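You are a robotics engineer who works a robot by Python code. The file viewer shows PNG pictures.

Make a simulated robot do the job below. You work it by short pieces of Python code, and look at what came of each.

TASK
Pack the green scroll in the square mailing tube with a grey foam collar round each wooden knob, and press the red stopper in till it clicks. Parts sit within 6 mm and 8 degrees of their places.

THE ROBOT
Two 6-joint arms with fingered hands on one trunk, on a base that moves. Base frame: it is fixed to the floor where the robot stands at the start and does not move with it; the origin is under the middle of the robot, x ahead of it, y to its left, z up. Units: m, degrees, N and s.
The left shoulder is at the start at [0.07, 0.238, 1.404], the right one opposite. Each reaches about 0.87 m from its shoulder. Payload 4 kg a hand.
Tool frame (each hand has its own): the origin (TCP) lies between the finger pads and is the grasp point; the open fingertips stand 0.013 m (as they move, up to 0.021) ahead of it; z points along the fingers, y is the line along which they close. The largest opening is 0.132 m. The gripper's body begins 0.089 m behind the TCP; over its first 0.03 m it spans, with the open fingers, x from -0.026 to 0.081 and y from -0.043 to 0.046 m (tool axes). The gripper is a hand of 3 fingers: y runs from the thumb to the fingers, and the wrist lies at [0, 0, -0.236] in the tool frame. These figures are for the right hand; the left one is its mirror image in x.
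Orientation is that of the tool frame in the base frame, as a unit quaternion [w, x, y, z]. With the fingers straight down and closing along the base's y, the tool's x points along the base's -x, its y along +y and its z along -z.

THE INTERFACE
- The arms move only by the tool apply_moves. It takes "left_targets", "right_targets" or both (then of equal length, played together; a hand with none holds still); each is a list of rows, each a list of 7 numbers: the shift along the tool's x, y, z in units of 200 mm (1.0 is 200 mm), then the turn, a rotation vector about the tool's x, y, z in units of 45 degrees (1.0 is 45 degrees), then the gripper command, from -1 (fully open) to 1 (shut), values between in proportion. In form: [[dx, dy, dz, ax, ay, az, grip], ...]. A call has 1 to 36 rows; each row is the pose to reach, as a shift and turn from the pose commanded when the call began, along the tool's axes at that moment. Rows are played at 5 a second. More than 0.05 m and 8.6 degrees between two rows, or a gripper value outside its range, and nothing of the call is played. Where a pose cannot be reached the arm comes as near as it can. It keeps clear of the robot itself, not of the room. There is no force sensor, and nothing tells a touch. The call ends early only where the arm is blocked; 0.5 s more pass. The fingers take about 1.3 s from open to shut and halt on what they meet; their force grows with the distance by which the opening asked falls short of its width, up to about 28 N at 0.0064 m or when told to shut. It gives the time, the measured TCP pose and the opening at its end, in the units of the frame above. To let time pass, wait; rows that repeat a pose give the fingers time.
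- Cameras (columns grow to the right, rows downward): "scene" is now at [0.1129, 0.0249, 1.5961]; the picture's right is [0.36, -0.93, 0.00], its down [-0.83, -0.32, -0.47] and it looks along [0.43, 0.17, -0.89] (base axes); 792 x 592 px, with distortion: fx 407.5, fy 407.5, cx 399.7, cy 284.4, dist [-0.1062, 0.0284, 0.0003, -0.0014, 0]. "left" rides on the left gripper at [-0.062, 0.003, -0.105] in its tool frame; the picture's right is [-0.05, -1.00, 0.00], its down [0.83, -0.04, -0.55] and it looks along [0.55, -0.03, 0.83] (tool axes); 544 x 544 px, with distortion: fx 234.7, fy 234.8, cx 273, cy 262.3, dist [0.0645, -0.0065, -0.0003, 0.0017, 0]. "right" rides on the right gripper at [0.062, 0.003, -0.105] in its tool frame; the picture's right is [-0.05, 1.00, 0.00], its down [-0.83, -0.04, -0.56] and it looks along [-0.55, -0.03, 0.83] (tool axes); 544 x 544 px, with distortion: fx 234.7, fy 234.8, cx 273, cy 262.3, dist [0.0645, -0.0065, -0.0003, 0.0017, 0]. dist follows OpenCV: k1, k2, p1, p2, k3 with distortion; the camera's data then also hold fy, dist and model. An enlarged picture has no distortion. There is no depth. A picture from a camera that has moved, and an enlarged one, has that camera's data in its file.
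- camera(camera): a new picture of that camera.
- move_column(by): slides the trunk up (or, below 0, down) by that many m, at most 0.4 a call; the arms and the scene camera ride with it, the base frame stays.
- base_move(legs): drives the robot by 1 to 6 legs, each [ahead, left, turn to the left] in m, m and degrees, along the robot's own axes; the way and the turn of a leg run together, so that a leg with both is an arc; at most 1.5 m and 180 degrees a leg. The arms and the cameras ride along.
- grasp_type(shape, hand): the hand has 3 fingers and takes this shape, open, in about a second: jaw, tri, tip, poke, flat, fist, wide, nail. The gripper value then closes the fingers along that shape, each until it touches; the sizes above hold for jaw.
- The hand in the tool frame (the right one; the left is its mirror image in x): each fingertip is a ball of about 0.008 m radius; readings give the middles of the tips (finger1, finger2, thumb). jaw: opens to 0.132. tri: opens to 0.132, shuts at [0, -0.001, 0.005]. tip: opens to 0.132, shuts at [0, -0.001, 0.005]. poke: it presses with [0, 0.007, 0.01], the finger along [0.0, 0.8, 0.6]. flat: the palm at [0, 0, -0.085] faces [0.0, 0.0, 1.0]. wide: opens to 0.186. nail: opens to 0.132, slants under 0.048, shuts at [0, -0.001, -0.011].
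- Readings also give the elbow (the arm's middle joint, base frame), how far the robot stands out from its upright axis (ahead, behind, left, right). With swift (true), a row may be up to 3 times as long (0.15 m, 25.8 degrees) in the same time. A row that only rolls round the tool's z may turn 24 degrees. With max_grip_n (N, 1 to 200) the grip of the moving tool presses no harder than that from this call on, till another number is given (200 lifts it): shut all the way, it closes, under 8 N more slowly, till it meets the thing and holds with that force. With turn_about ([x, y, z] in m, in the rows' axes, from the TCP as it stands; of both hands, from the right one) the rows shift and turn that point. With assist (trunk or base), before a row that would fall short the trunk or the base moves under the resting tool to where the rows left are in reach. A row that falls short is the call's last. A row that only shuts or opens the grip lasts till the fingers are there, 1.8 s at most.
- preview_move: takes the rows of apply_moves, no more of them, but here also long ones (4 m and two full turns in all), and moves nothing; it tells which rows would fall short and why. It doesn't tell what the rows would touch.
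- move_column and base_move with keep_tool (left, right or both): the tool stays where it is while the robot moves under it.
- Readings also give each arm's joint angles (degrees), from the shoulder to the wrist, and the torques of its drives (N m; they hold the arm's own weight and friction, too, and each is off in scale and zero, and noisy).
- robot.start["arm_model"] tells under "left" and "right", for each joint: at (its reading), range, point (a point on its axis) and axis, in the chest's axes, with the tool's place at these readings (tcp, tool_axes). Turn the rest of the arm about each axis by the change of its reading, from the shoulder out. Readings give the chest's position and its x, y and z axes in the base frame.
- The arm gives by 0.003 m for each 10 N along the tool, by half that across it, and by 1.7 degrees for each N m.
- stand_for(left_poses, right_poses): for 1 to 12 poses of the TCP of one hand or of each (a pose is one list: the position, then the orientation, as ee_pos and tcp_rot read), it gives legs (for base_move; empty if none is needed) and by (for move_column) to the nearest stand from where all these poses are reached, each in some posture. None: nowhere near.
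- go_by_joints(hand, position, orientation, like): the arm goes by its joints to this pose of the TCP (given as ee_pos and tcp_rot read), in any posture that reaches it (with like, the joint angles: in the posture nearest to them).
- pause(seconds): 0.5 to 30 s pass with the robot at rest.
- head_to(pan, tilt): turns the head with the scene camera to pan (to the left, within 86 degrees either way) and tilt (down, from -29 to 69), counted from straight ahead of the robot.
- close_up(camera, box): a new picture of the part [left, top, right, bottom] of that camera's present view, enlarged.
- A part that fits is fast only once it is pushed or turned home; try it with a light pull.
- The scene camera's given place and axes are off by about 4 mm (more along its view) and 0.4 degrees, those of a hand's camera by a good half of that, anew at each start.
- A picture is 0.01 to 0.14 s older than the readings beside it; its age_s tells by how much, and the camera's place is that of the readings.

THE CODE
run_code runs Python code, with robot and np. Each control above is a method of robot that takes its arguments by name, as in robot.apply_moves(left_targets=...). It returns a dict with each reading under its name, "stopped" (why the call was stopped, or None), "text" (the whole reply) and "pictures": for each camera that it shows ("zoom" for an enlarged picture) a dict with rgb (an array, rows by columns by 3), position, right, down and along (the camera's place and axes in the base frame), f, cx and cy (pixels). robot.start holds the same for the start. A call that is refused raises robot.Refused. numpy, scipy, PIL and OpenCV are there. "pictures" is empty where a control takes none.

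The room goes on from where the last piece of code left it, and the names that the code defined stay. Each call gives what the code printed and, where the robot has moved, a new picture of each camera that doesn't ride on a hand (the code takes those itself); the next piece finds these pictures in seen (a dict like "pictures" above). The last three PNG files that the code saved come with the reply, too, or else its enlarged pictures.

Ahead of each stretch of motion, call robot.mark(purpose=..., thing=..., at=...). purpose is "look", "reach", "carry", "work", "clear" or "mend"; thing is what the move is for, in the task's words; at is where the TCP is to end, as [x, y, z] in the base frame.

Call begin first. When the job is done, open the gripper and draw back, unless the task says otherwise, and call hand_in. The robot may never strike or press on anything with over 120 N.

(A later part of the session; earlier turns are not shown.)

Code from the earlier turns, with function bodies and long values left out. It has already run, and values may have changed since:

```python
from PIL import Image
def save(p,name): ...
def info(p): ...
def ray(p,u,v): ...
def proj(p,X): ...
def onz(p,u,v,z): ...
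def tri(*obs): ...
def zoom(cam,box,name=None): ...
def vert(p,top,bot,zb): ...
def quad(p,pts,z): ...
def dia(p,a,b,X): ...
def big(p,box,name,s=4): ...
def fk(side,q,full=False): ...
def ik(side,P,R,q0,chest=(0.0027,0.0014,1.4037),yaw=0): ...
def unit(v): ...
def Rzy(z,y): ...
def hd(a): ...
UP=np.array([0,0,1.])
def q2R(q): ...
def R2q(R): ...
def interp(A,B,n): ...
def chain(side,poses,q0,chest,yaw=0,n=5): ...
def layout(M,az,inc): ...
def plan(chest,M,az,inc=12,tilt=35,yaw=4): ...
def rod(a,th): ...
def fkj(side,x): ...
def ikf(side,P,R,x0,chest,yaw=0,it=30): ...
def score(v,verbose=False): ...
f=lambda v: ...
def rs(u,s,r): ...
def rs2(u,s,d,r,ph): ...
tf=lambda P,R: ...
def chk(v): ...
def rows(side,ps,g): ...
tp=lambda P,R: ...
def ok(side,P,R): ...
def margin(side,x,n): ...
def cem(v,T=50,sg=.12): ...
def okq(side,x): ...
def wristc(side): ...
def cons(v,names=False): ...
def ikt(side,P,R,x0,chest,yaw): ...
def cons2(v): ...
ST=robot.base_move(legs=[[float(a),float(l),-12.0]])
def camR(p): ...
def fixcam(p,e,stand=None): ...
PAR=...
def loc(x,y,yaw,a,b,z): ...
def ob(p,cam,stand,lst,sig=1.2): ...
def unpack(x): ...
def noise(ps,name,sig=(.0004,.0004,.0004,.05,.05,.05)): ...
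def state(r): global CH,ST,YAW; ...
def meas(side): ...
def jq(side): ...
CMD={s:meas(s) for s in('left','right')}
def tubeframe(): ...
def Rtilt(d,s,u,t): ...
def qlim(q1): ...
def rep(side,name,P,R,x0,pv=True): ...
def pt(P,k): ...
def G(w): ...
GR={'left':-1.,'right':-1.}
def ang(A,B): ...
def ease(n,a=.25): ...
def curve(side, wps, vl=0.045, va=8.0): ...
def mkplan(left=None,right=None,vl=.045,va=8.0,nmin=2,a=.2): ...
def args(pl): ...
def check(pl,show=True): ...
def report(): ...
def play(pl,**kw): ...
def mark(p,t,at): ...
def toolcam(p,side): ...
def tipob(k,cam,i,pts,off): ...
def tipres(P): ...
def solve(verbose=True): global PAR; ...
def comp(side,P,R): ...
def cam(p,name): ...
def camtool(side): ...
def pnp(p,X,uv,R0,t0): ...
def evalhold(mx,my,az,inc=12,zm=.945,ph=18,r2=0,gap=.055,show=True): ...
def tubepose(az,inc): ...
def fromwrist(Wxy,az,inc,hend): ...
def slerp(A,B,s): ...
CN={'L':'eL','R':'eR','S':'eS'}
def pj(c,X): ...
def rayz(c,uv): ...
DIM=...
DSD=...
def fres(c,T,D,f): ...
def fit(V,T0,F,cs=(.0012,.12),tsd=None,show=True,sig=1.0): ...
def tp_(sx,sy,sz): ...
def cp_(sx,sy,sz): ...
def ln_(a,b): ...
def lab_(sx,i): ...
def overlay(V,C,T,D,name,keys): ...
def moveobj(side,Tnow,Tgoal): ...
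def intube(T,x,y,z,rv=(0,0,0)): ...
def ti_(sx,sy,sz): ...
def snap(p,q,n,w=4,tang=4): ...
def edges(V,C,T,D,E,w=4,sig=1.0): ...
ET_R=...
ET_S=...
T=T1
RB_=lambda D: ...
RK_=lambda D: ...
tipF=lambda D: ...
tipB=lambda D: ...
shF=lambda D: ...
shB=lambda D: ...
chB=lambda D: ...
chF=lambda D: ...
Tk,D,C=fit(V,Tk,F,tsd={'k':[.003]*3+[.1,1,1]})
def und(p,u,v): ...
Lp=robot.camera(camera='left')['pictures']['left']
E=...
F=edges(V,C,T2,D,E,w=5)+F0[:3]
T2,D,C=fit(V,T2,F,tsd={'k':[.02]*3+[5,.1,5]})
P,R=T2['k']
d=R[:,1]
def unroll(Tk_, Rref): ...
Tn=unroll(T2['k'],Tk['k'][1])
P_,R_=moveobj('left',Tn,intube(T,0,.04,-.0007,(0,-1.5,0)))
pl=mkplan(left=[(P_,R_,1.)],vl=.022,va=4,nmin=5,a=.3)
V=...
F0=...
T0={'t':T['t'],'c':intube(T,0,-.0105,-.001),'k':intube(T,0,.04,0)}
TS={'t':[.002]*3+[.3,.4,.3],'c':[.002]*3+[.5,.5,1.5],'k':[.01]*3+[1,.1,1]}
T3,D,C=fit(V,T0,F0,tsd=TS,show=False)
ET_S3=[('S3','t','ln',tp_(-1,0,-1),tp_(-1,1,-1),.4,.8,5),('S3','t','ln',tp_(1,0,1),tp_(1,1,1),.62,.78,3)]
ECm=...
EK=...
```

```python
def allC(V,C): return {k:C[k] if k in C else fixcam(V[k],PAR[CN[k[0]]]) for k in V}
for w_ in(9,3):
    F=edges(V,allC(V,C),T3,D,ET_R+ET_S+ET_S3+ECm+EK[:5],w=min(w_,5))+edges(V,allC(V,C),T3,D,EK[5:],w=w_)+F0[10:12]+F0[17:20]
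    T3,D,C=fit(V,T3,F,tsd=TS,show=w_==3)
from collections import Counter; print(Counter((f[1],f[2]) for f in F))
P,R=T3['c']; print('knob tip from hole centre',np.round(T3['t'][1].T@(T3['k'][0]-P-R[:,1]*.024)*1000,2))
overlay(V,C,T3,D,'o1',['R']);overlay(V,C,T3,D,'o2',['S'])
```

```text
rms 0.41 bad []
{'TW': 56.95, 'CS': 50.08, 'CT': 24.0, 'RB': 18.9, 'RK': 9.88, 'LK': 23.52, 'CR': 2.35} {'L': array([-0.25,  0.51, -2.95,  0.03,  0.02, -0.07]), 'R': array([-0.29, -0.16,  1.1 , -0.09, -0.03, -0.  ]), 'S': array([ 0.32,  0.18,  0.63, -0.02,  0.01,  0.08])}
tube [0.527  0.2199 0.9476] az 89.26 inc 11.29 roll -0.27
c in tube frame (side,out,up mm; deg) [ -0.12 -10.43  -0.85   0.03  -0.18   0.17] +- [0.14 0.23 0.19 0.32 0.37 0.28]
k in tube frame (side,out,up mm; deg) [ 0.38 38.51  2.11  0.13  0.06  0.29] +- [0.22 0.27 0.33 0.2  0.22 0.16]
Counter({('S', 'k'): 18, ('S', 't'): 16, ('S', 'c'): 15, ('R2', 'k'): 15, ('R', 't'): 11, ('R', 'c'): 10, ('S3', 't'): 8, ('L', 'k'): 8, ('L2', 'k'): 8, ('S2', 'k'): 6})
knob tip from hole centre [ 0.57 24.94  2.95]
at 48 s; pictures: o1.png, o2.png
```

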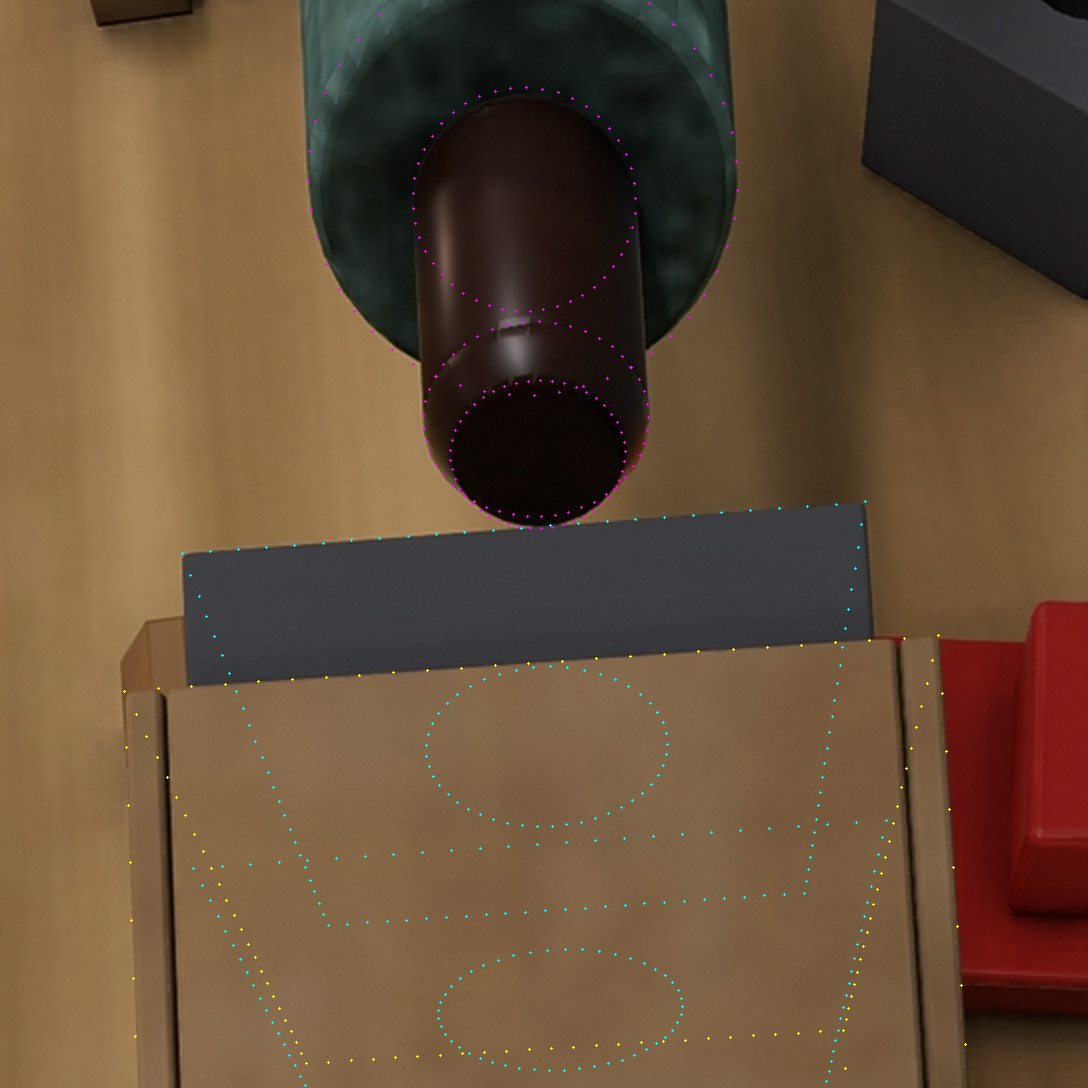

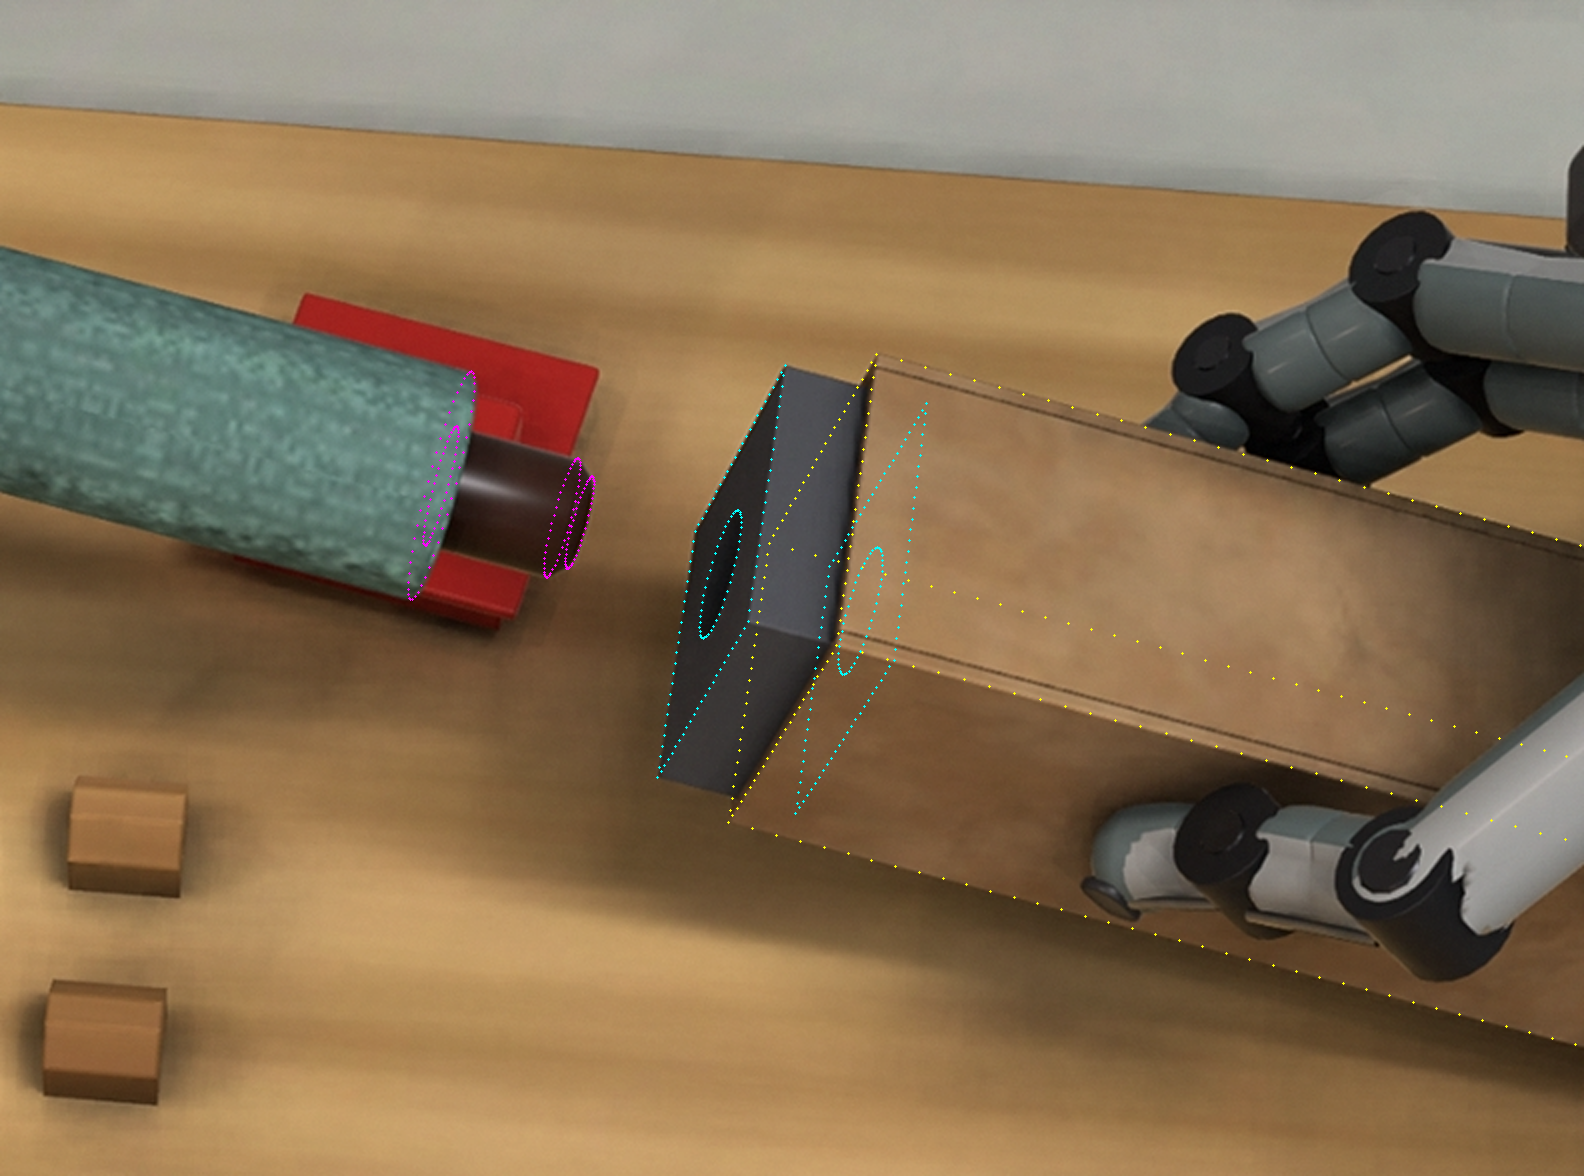

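```python
DIM.update(RB=.0189,RK=.0099,CR=.0024,LK=.0236)
T=T3; hc=T['t'][1].T@(T['c'][0]+T['c'][1][:,1]*.024-T['t'][0]); print(hc)
Tn=unroll(T['k'],T['t'][1])
P_,R_=moveobj('left',Tn,intube(T,hc[0],hc[1]+.001,hc[2]+.0002))
pl=mkplan(left=[(P_,R_,1.)],vl=.008,nmin=4,a=.3)
mark('carry','green scroll',P_); play(pl)
def shots():
    return {'R':zoom('right',[180,0,345,165],'VR'),'R2':zoom('right',[215,10,307,102],'VR2'),'S':zoom('scene',[385,190,517,289],'VS'),'S2':zoom('scene',[235,165,367,264]),'L':zoom('left',[190,0,370,180]),'L2':zoom('left',[180,270,360,450]),'S3':zoom('scene',[500,215,632,314])}
V=shots()
```

```text
[-0.0002  0.0136 -0.0008]
left at [0.5295 0.4161 0.9906] err mm [-2.4 -1.9  3.1] deg [-0.03  0.    0.2 ] w 0.034 q [  20.8   10.1   94.2   14.3 -112.5   13.9]
right at [0.529  0.1561 0.9397] err mm [-0.7  0.8 -1.3] deg [-0.19  0.15  0.09] w 0.0517 q [ 41.8  -8.7  36.9  41.7 -85.6 -10.8]
t 49.0 chest [-0.033   0.2501  1.4047] stopped None
["left joints allow a turn about the tool's z of: [180.0, -150.0]"]
at 49 s; pictures: scene, VR.png, VR2.png, VS.png
```

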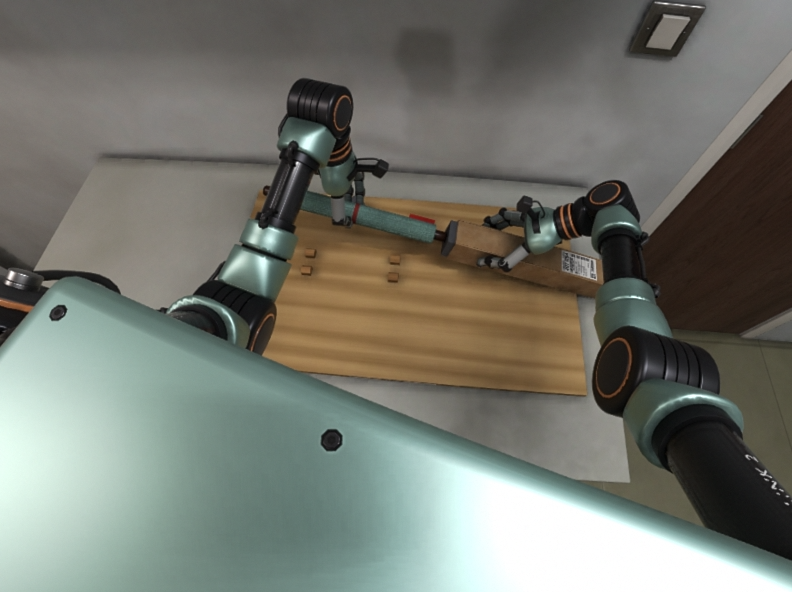

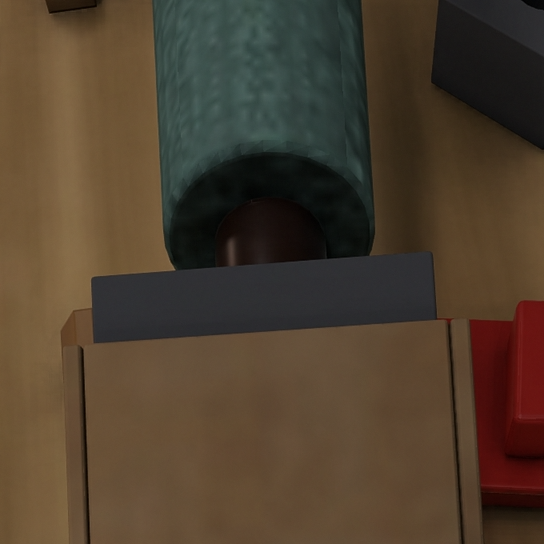

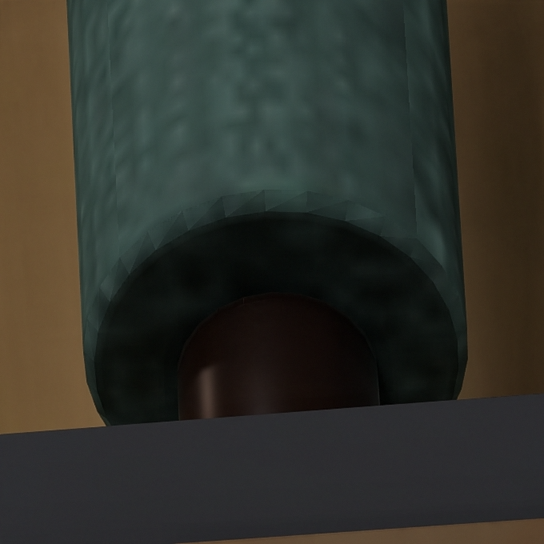

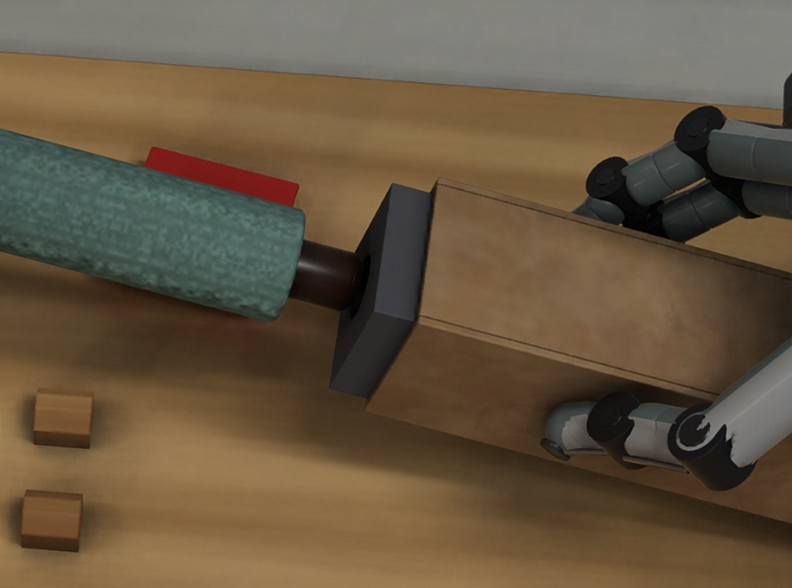

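```python
root=lambda D:(D['LK'],D['RK']); face=lambda D:(D['LK'],D['RB']-.0015)
F1=[('ci','S','k',shF,(301,248),1.5),('ci','R2','k',root,(272,293),2.5),('ci','R2','k',face,(272,212),4)]
EK=[('S','k','cy',RB_,.03,.11,6,(1,-1)),('S','k','cy',RK_,.009,.019,3,(1,-1)),('R2','k','cy',RB_,.028,.06,4,(1,-1)),('R2','k','cy',RK_,.018,.022,2,(1,-1)),('L','k','cy',RB_,.10,.14,4,(1,-1)),('L2','k','cy',RB_,.25,.29,4,(1,-1)),('S2','k','cy',RB_,.24,.27,3,(1,-1))]
T4=dict(T); T4['k']=intube(T,hc[0]+.0005,hc[1]+.001,hc[2]+.001); C=allC(V,{}); D=dict(DIM)
TS={'t':[.001]*3+[.2,.3,.2],'c':[.001]*3+[.3,.3,.5],'k':[.005]*3+[1,.1,1]}
T4,D,C=fit(V,T4,F0[:10]+F1+[('cy','R2','k',RB_,(75,150),2),('cy','R2','k',RB_,(455,150),2),('cy','S','k',RK_,(330,247),2),('cy','S','k',RK_,(320,304),2)],tsd=TS,show=False)
for w_ in(9,3):
    F=edges(V,allC(V,C),T4,D,ET_R+ET_S+ET_S3+ECm+EK[:4],w=min(w_,5))+edges(V,allC(V,C),T4,D,EK[4:],w=w_)+F1
    T4,D,C=fit(V,T4,F,tsd=TS,show=w_==3)
P,R=T4['c']; print('knob tip from hole centre',np.round(T4['t'][1].T@(T4['k'][0]-P-R[:,1]*.024)*1000,2))
big(V['S'],(270,190,430,350),'b',6)
```

```text
rms 0.43 bad [('R2', 'k', (272, 212), [-3.0])]
{'TW': 56.95, 'CS': 50.1, 'CT': 24.0, 'RB': 18.95, 'RK': 9.89, 'LK': 23.6} {'L': array([-0.05,  0.52, -2.82,  0.03,  0.02, -0.05]), 'R': array([-0.21, -0.12,  1.08, -0.05, -0.01,  0.04]), 'S': array([ 0.25,  0.2 ,  0.46, -0.02,  0.02,  0.01])}
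tube [0.5274 0.22   0.9475] az 89.30 inc 11.21 roll -0.34
c in tube frame (side,out,up mm; deg) [ -0.1  -10.4   -0.84   0.04  -0.23   0.13] +- [0.15 0.23 0.19 0.28 0.34 0.22]
k in tube frame (side,out,up mm; deg) [ 0.5  14.7  -1.02  0.21 -0.08  0.24] +- [0.16 0.52 0.27 0.24 0.25 0.15]
knob tip from hole centre [ 0.65  1.1  -0.2 ]
at 49 s; pictures: b.png
```

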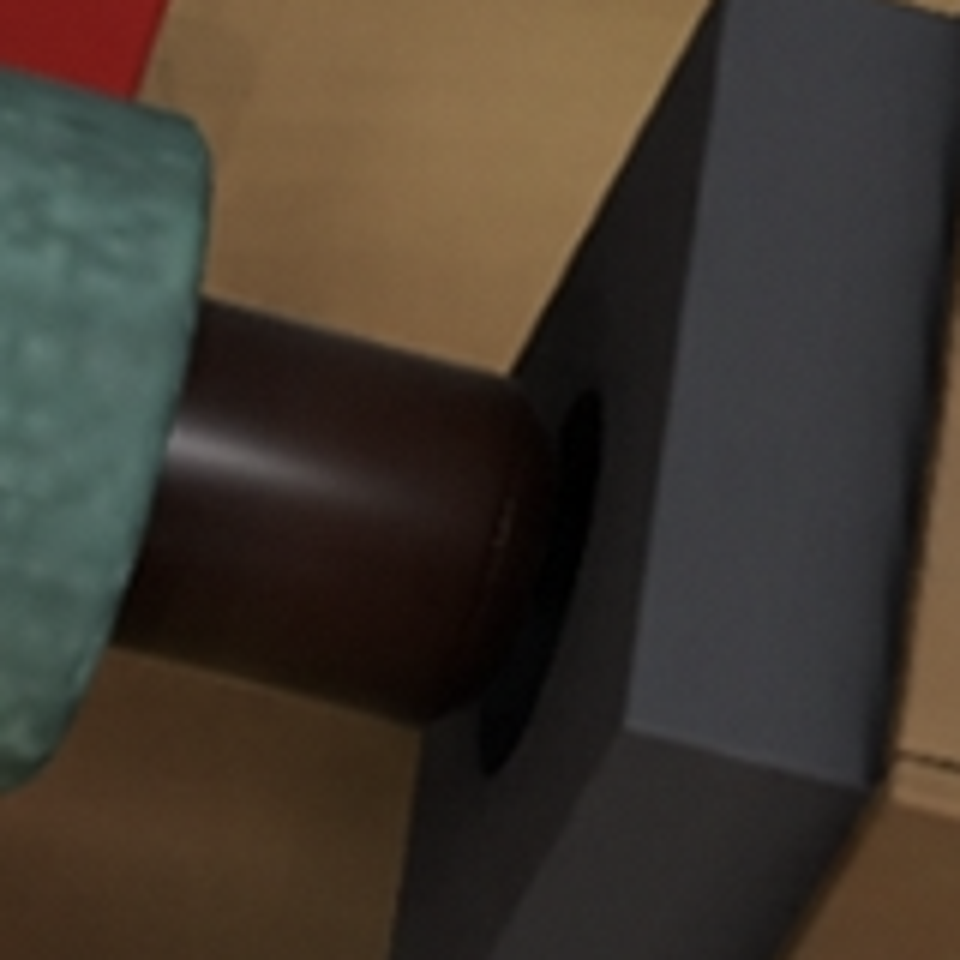

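```python
T=T4; Rt_=T['t'][1]; P0,R0_=CMD['left']
pl={'left':[(P0+Rt_@np.array([-.0006,-y,.00025]),R0_,1.) for y in(.0012,.004,.008,.013,.018,.0215,.0225)]}
mark('carry','green scroll',pl['left'][-1][0]); play(pl)
V=shots()
```

```text
left at [0.5288 0.3939 0.986 ] err mm [-2.2 -2.   2.7] deg [-0.03  0.    0.2 ] w 0.034 q [  21.1    6.3   93.5   10.3 -112.1   13.5]
right at [0.5289 0.156  0.9397] err mm [-0.8  0.7 -1.3] deg [-0.19  0.15  0.09] w 0.0517 q [ 41.8  -8.7  36.9  41.7 -85.6 -10.8]
t 50.9 chest [-0.0331  0.25    1.4047] stopped None
["left joints allow a turn about the tool's z of: [180.0, -160.0]"]
at 51 s; pictures: scene, VR.png, VR2.png, VS.png
```

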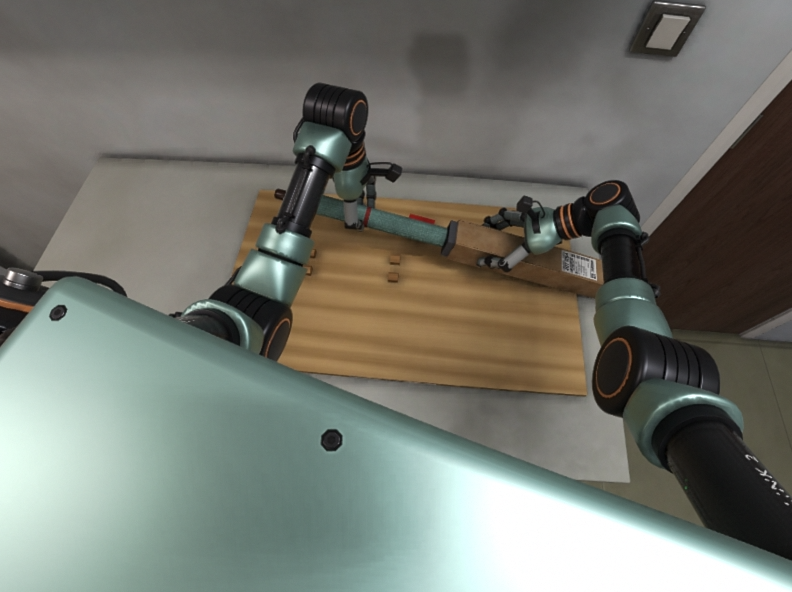

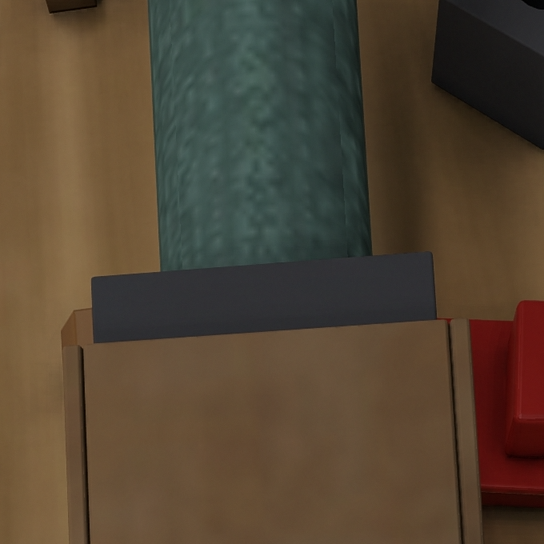

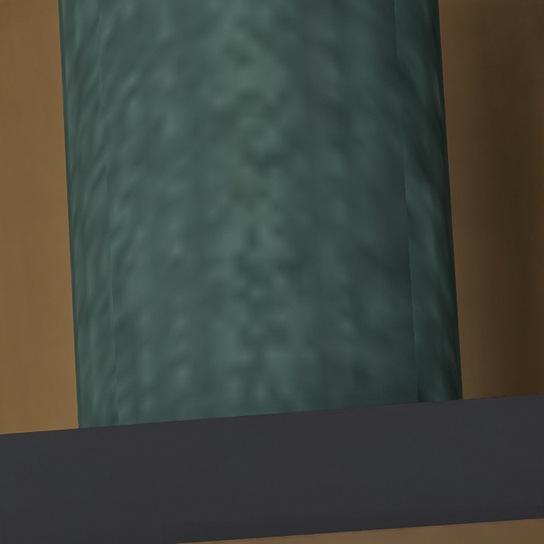

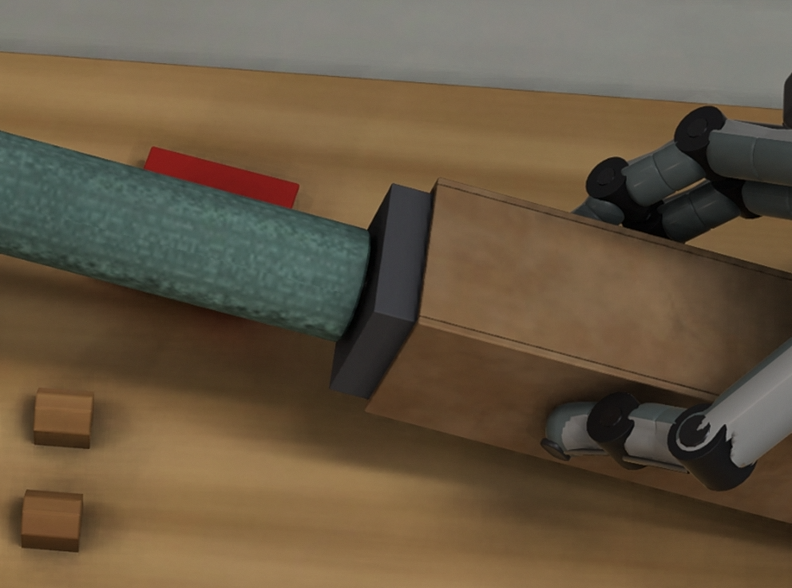

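```python
Tn=unroll(T['k'],T['t'][1]); Tn=(Tn[0]+Rt_@np.array([-.0006,-.0225,.00025]),Tn[1])
def scpose(ytip,zknob,zmouth,roll=0):
    yk=ytip+.012; sl=(zmouth-zknob)/(0-yk) if yk<-.02 else 0
    P,R=intube(T,0,ytip,zknob-sl*.012,(np.degrees(np.arctan(sl)),0,0)); return P,R@rod(np.array([0,1,0.]),np.radians(roll))
goals=[scpose(-.014,-.0008,-.0008,0),scpose(-.05,-.0006,-.0006,1.5),scpose(-.09,0,-.002,3),scpose(-.117,.0012,-.0064,4)]
wl=[moveobj('left',Tn,g)+(1.,) for g in goals]
pl=mkplan(left=wl,vl=.016,va=3,a=.3)
if check(pl):
    mark('work','green scroll',wl[-1][0]); play(pl); V=shots(); Tn=goals[-1]
```

```text
l [0.531 0.393 0.982] [  21.    6.   92.   10. -111.   13.    0.   16.]
l [0.532 0.385 0.98 ] [  22.    5.   91.    9. -111.   13.    0.   15.]
l [0.532 0.371 0.978] [  23.    3.   90.    7. -111.   13.    0.   13.]
l [0.531 0.357 0.975] [  23.    0.   88.    5. -111.   13.    0.   11.]
l [0.531 0.342 0.971] [  24.   -2.   86.    3. -110.   13.    0.    9.]
l [0.531 0.327 0.967] [  25.   -3.   84.    2. -109.   14.    0.    8.]
l [0.531 0.313 0.962] [  25.   -5.   82.    2. -108.   15.    0.    6.]
l [0.531 0.3   0.956] [  26.   -6.   80.    2. -107.   15.    0.    6.]
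l [0.531 0.293 0.952] [  26.   -6.   79.    3. -106.   16.    0.    5.]
l [0.531 0.291 0.951] [  26.   -6.   79.    3. -105.   16.    0.    5.]
['every row is in reach']
left at [0.5281 0.2885 0.9523] err mm [-2.5 -2.1  1.6] deg [ 0.16 -0.02  0.14] w 0.034 q [  25.6   -6.6   80.1    2.7 -106.1   15.7]
right at [0.5289 0.1557 0.9397] err mm [-0.8  0.4 -1.3] deg [-0.23  0.11 -0.02] w 0.0517 q [ 41.8  -8.7  37.   41.7 -85.6 -10.8]
t 53.2 chest [-0.0333  0.2491  1.4056] stopped None
["left joints allow a turn about the tool's z of: [180.0, -150.0]"]
at 53 s; pictures: scene, VR.png, VR2.png, VS.png
```

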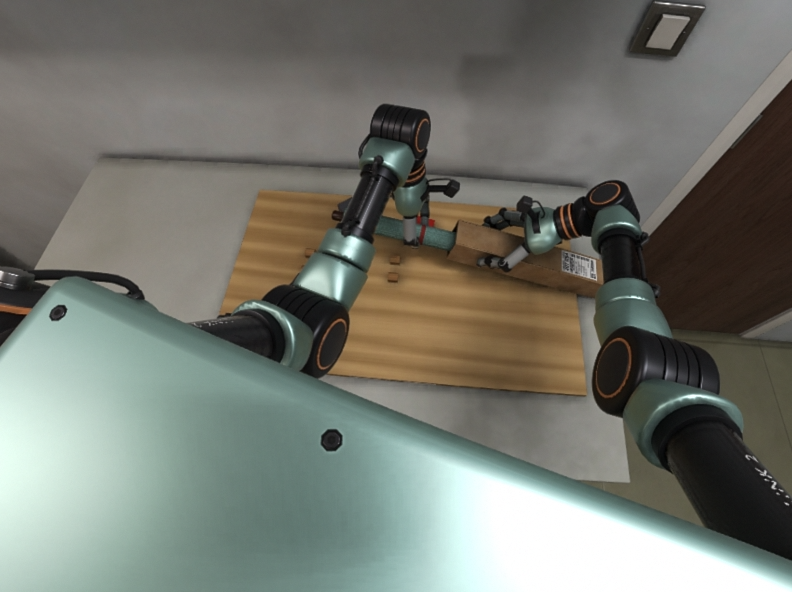

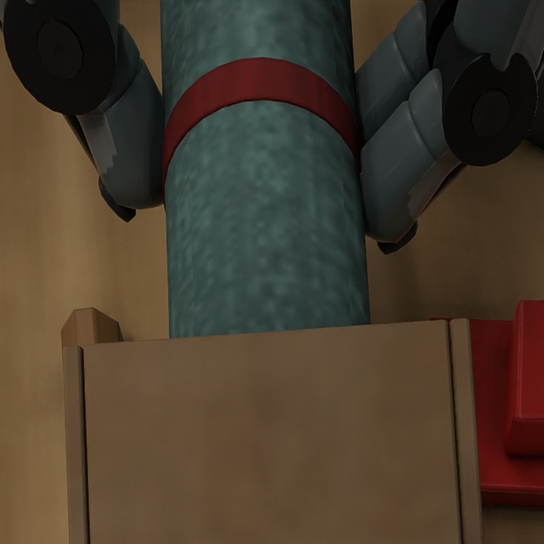

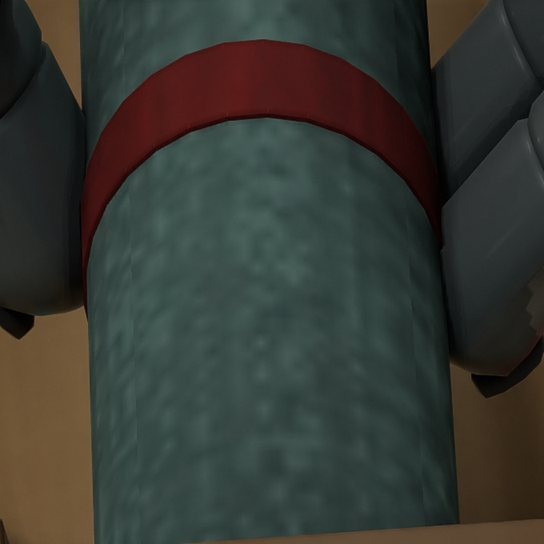

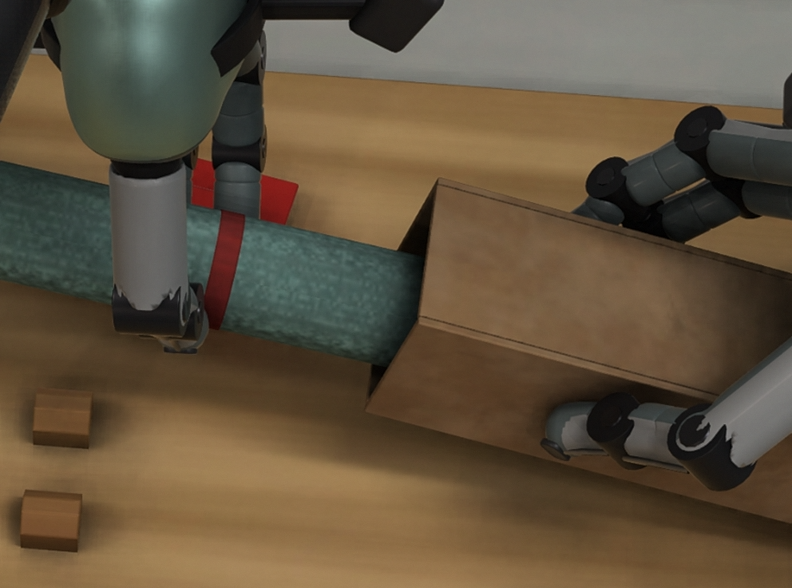

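```python
g=scpose(-.157,.0008,-.0064,6); P_,R_=moveobj('left',Tn,g)
pl=mkplan(left=[(P_,R_,1.)],vl=.014,va=3,a=.3,nmin=4); pl['right']=[(CMD['right'][0],CMD['right'][1],1.)]*len(pl['left'])
if check(pl):
    mark('work','green scroll',P_); play(pl,max_grip_n=200); Tn=g; V=shots(); print(ST['left_joint torques'],ST['right_joint torques'])
```

```text
l [0.531 0.284 0.95 ] [  26.   -7.   78.    3. -105.   16.    0.    5.]
l [0.53  0.271 0.949] [  28.   -9.   75.    1. -105.   17.    0.    3.]
l [0.53  0.257 0.947] [  29.  -10.   73.   -1. -104.   17.    0.    2.]
l [0.53  0.251 0.946] [  30.  -11.   71.   -1. -104.   18.    0.    2.]
r [0.53  0.155 0.941] [ 43.  -9.  35.  42. -85. -12.   0.   8.]
r [0.53  0.155 0.941] [ 43.  -9.  35.  42. -85. -12.   0.   8.]
r [0.53  0.155 0.941] [ 43.  -9.  35.  42. -85. -12.   0.   8.]
r [0.53  0.155 0.941] [ 43.  -9.  35.  42. -85. -12.   0.   8.]
['every row is in reach']
left at [0.5277 0.2494 0.9493] err mm [-2.5 -1.5  2.9] deg [-0.02 -0.03 -0.04] w 0.034 q [  29.2  -11.6   72.9   -2.1 -104.7   17.8]
right at [0.5289 0.155  0.94  ] err mm [-0.8 -0.3 -1. ] deg [-0.16  0.03 -0.05] w 0.0508 q [ 41.7  -8.7  37.1  41.7 -85.6 -10.7]
t 54.5 chest [-0.0331  0.2487  1.4056] stopped None
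["left joints allow a turn about the tool's z of: [190.0, -150.0]", "right joints allow a turn about the tool's z of: [180.0, -160.0]"]
[14.37, -2.36, 1.54, 5.76, 0.4, -0.09, -0.03] [15.04, -2.78, -0.22, 5.84, 0.84, -0.1, 0.03]
at 54 s; pictures: scene, VR.png, VR2.png, VS.png
```

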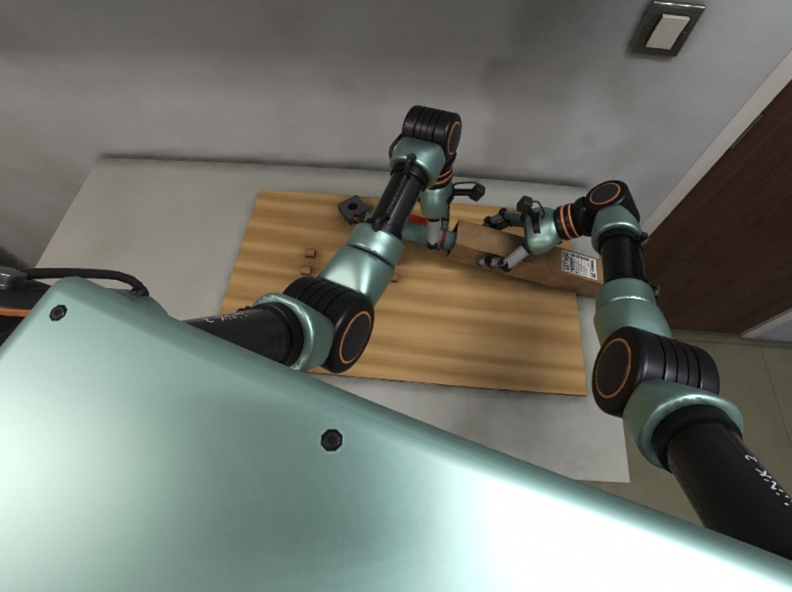

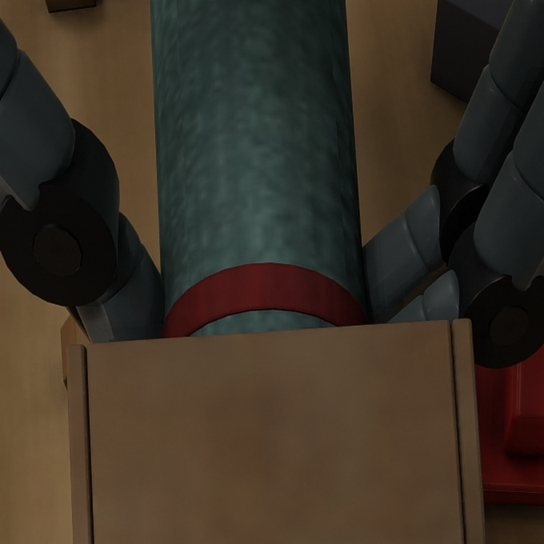

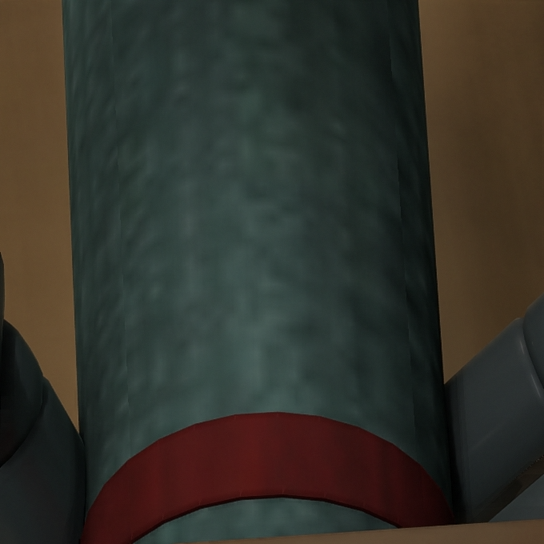

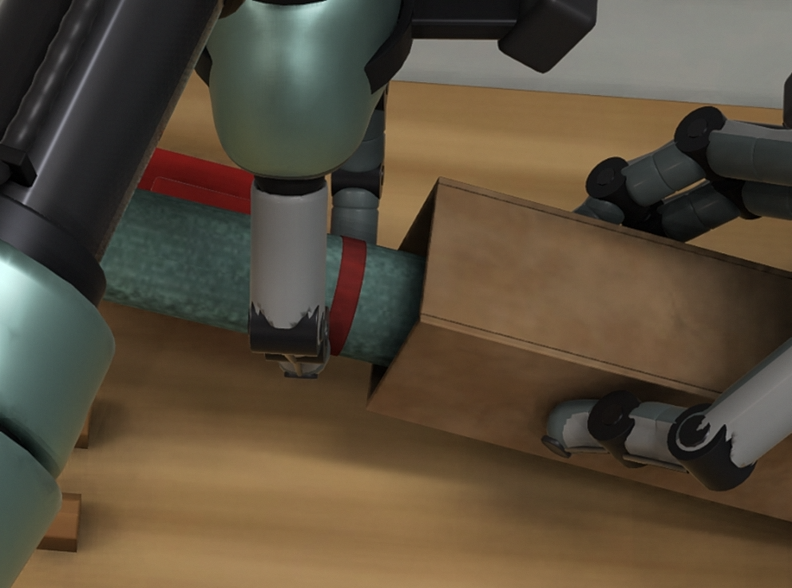

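```python
Vb=V
P0,R0_=CMD['left']
mark('clear','green scroll',P0); play({'left':[(P0,R0_,G(.066))]})
V=shots(); print(ST['left_joint torques'],ST['right_joint torques'])
im=np.concatenate([Vb['S3']['rgb'],V['S3']['rgb']],1); Image.fromarray(im.astype(np.uint8)).save('cmp.png')
```

```text
left at [0.528  0.2498 0.9493] err mm [-2.2 -1.1  2.9] deg [-0.18 -0.03 -0.04] w 0.0645 q [  29.2  -11.5   72.9   -2.  -104.7   17.7]
right at [0.5288 0.1553 0.9395] err mm [-0.9  0.  -1.5] deg [-0.16  0.03 -0.05] w 0.0508 q [ 41.7  -8.7  36.9  41.7 -85.5 -10.8]
t 56.0 chest [-0.0331  0.2488  1.4056] stopped None
["left joints allow a turn about the tool's z of: [190.0, -150.0]"]
[13.31, -2.75, 0.77, 5.21, 0.11, -0.13, 0.08] [16.32, -3.5, -0.31, 6.25, 1.15, -0.23, 0.05]
at 56 s; pictures: scene, VR2.png, VS.png, cmp.png
```

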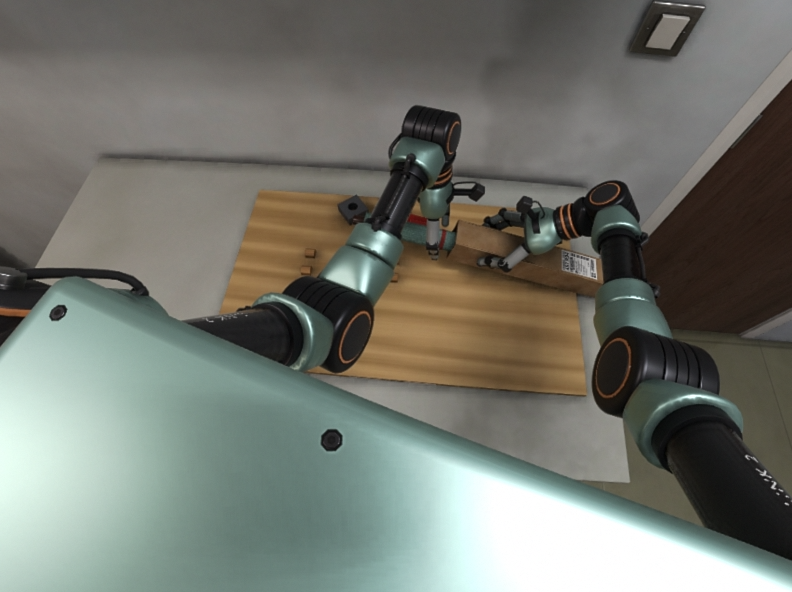

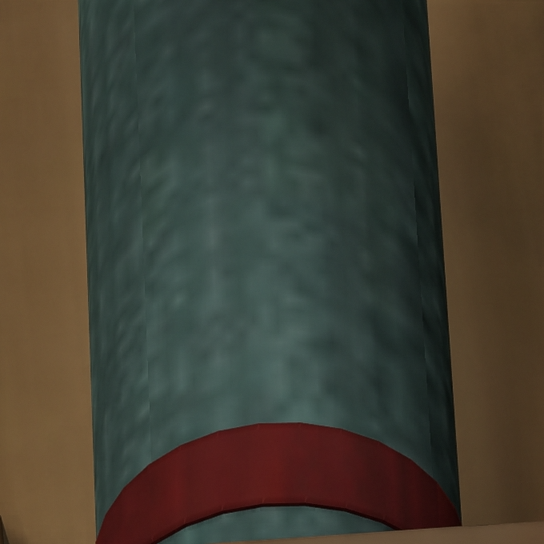

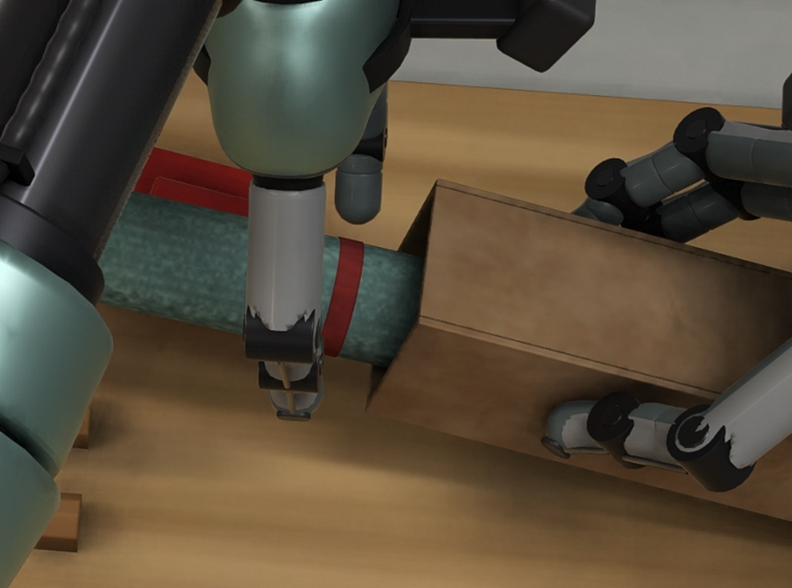

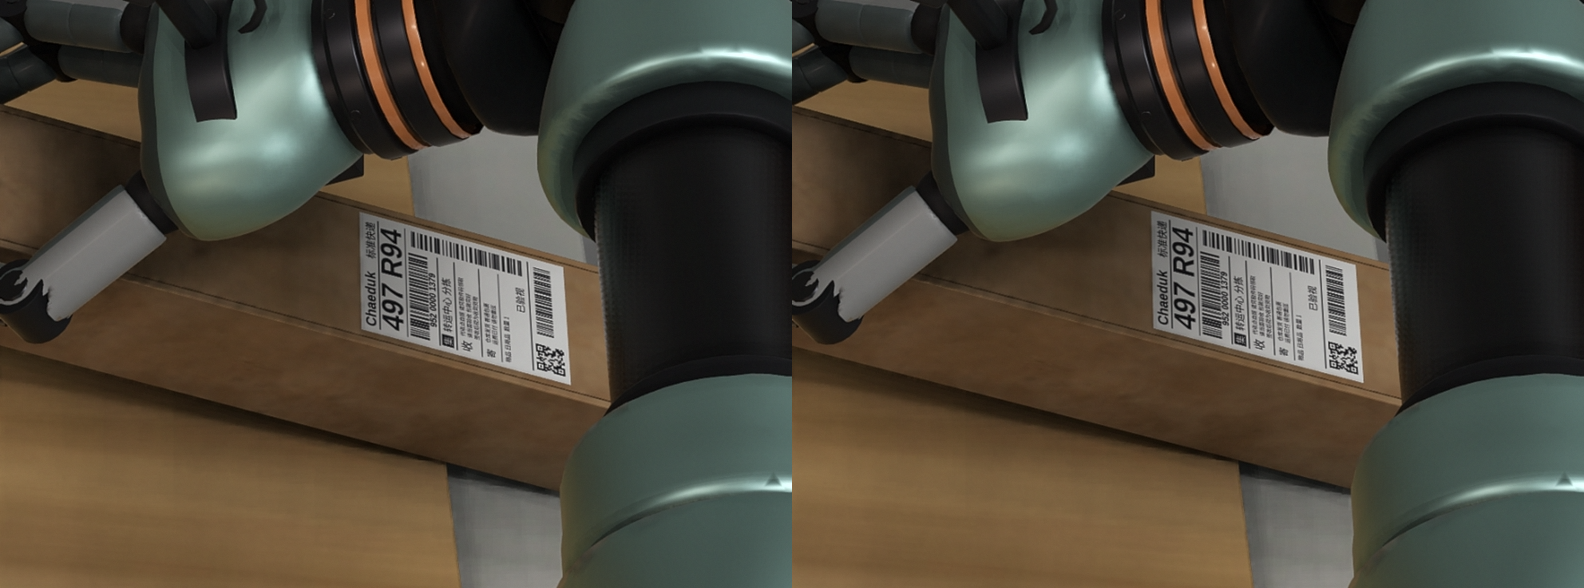

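```python
x,y,w=PAR['c2']; Rc2=Rzy(-UP,hd(w)); Pc2=np.array([x,y,.935])
Rup=rod(np.array([0,1,0.]),np.radians(-7))@R0_
wl=[(P0+np.array([.001,.022,.042]),Rup,G(.07)),(np.array([.565,.35,1.005]),slerp(Rup,Rc2,.45),G(.08)),(np.array([.615,.43,.99]),slerp(Rup,Rc2,.92),G(.086)),(Pc2+[.0015,.001,0],Rc2,G(.086))]
pl=mkplan(left=wl,vl=.032,va=7,a=.25)
if check(pl):
    mark('reach','second grey foam collar',Pc2); play(pl)
    Lp=robot.camera(camera='left')['pictures']['left']; save(Lp,'L.png'); Wc=zoom('left',[202,138,342,278],'a')
```

```text
l [0.53  0.253 0.952] [  29.  -11.   74.   -2. -104.   17.    0.    1.]
l [0.53  0.259 0.969] [  27.  -11.   80.   -3. -106.   16.    0.    0.]
l [0.532 0.278 0.991] [  25.  -10.   87.   -3. -108.   15.    0.    1.]
l [0.542 0.306 1.   ] [  26.   -6.   87.   -1. -110.   21.    0.    5.]
l [0.554 0.329 1.004] [  28.   -3.   86.    2. -111.   27.    0.    9.]
l [0.567 0.353 1.005] [  30.    0.   84.    4. -111.   34.    0.   13.]
l [0.583 0.381 1.003] [  32.    4.   79.    6. -110.   40.    0.   17.]
l [0.601 0.408 0.999] [  35.    7.   74.    7. -107.   45.    0.   21.]
l [0.616 0.433 0.987] [  37.   10.   67.    8. -104.   49.    0.   25.]
l [0.621 0.441 0.959] [ 38.  10.  61.   8. -99.  50.   0.  25.]
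l [0.622 0.443 0.941] [ 38.  10.  57.   8. -96.  50.   0.  25.]
l [0.622 0.444 0.935] [ 38.  10.  56.   8. -95.  50.   0.  25.]
['every row is in reach']
left at [0.621  0.4426 0.9357] err mm [-1.4 -1.1  0.7] deg [-0.21  0.09 -0.07] w 0.0837 q [ 37.5   9.7  57.9   7.8 -95.7  50.4]
right at [0.529  0.1561 0.9412] err mm [-0.7  0.8  0.2] deg [-0.23 -0.04 -0.09] w 0.0508 q [ 41.6  -8.7  37.1  41.7 -85.6 -10.8]
t 58.6 chest [-0.0327  0.2499  1.4042] stopped None
["left joints allow a turn about the tool's z of: [220.0, -120.0]"]
at 59 s; pictures: scene, L.png, a.png
```

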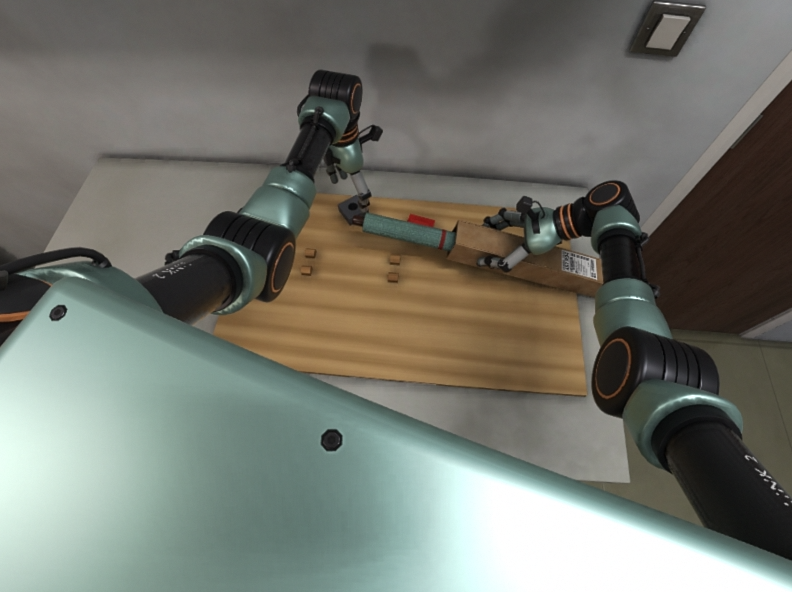

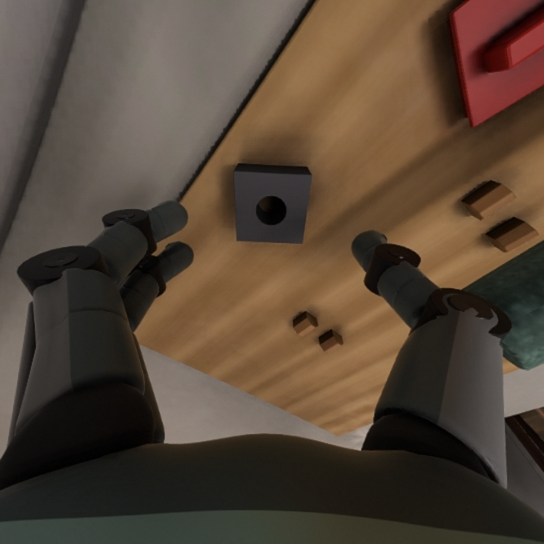

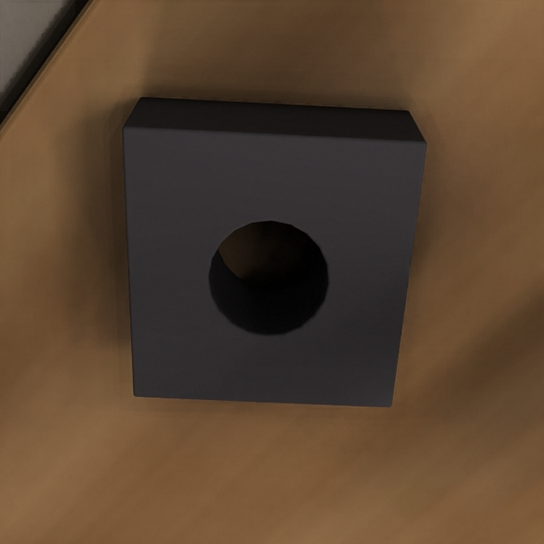

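```python
q=cam(Wc,'eL'); cen,ed,an=quad(q,[(426.5,141),(392,406),(134,396),(123,127)],.884); print(cen,ed,an)
w=np.mean([(an[0]-90),(an[1]),(an[2]+90),(an[3]+180)%360]); print(w)
Rc2=Rzy(-UP,hd(w)); Pc2=np.r_[cen[:2],.8838]+hd(w)*.002
P_=Pc2-np.array([-.0014,-.0008,.001])
pl=mkplan(left=[(P_,Rc2,GR['left'])],vl=.014,nmin=5)
mark('reach','second grey foam collar',Pc2); play(pl)
Wc=zoom('left',[172,160,372,360],'a')
```

```text
[0.6195 0.4423 0.884 ] [0.0494 0.0496 0.0493 0.0493] [ 134.0069   43.7396  -46.358  -136.131 ]
43.81437739502777
left at [0.621  0.4424 0.883 ] err mm [-1.4 -2.1  0.2] deg [-0.11  0.04 -0.23] w 0.0837 q [ 38.6   9.   46.6   7.1 -85.4  49.4]
right at [0.5291 0.156  0.9412] err mm [-0.6  0.7  0.2] deg [-0.23 -0.04 -0.09] w 0.0508 q [ 41.7  -8.7  37.1  41.7 -85.6 -10.8]
t 60.1 chest [-0.0327  0.2498  1.4042] stopped None
["left joints allow a turn about the tool's z of: [220.0, -120.0]"]
at 60 s; pictures: scene, a.png
```

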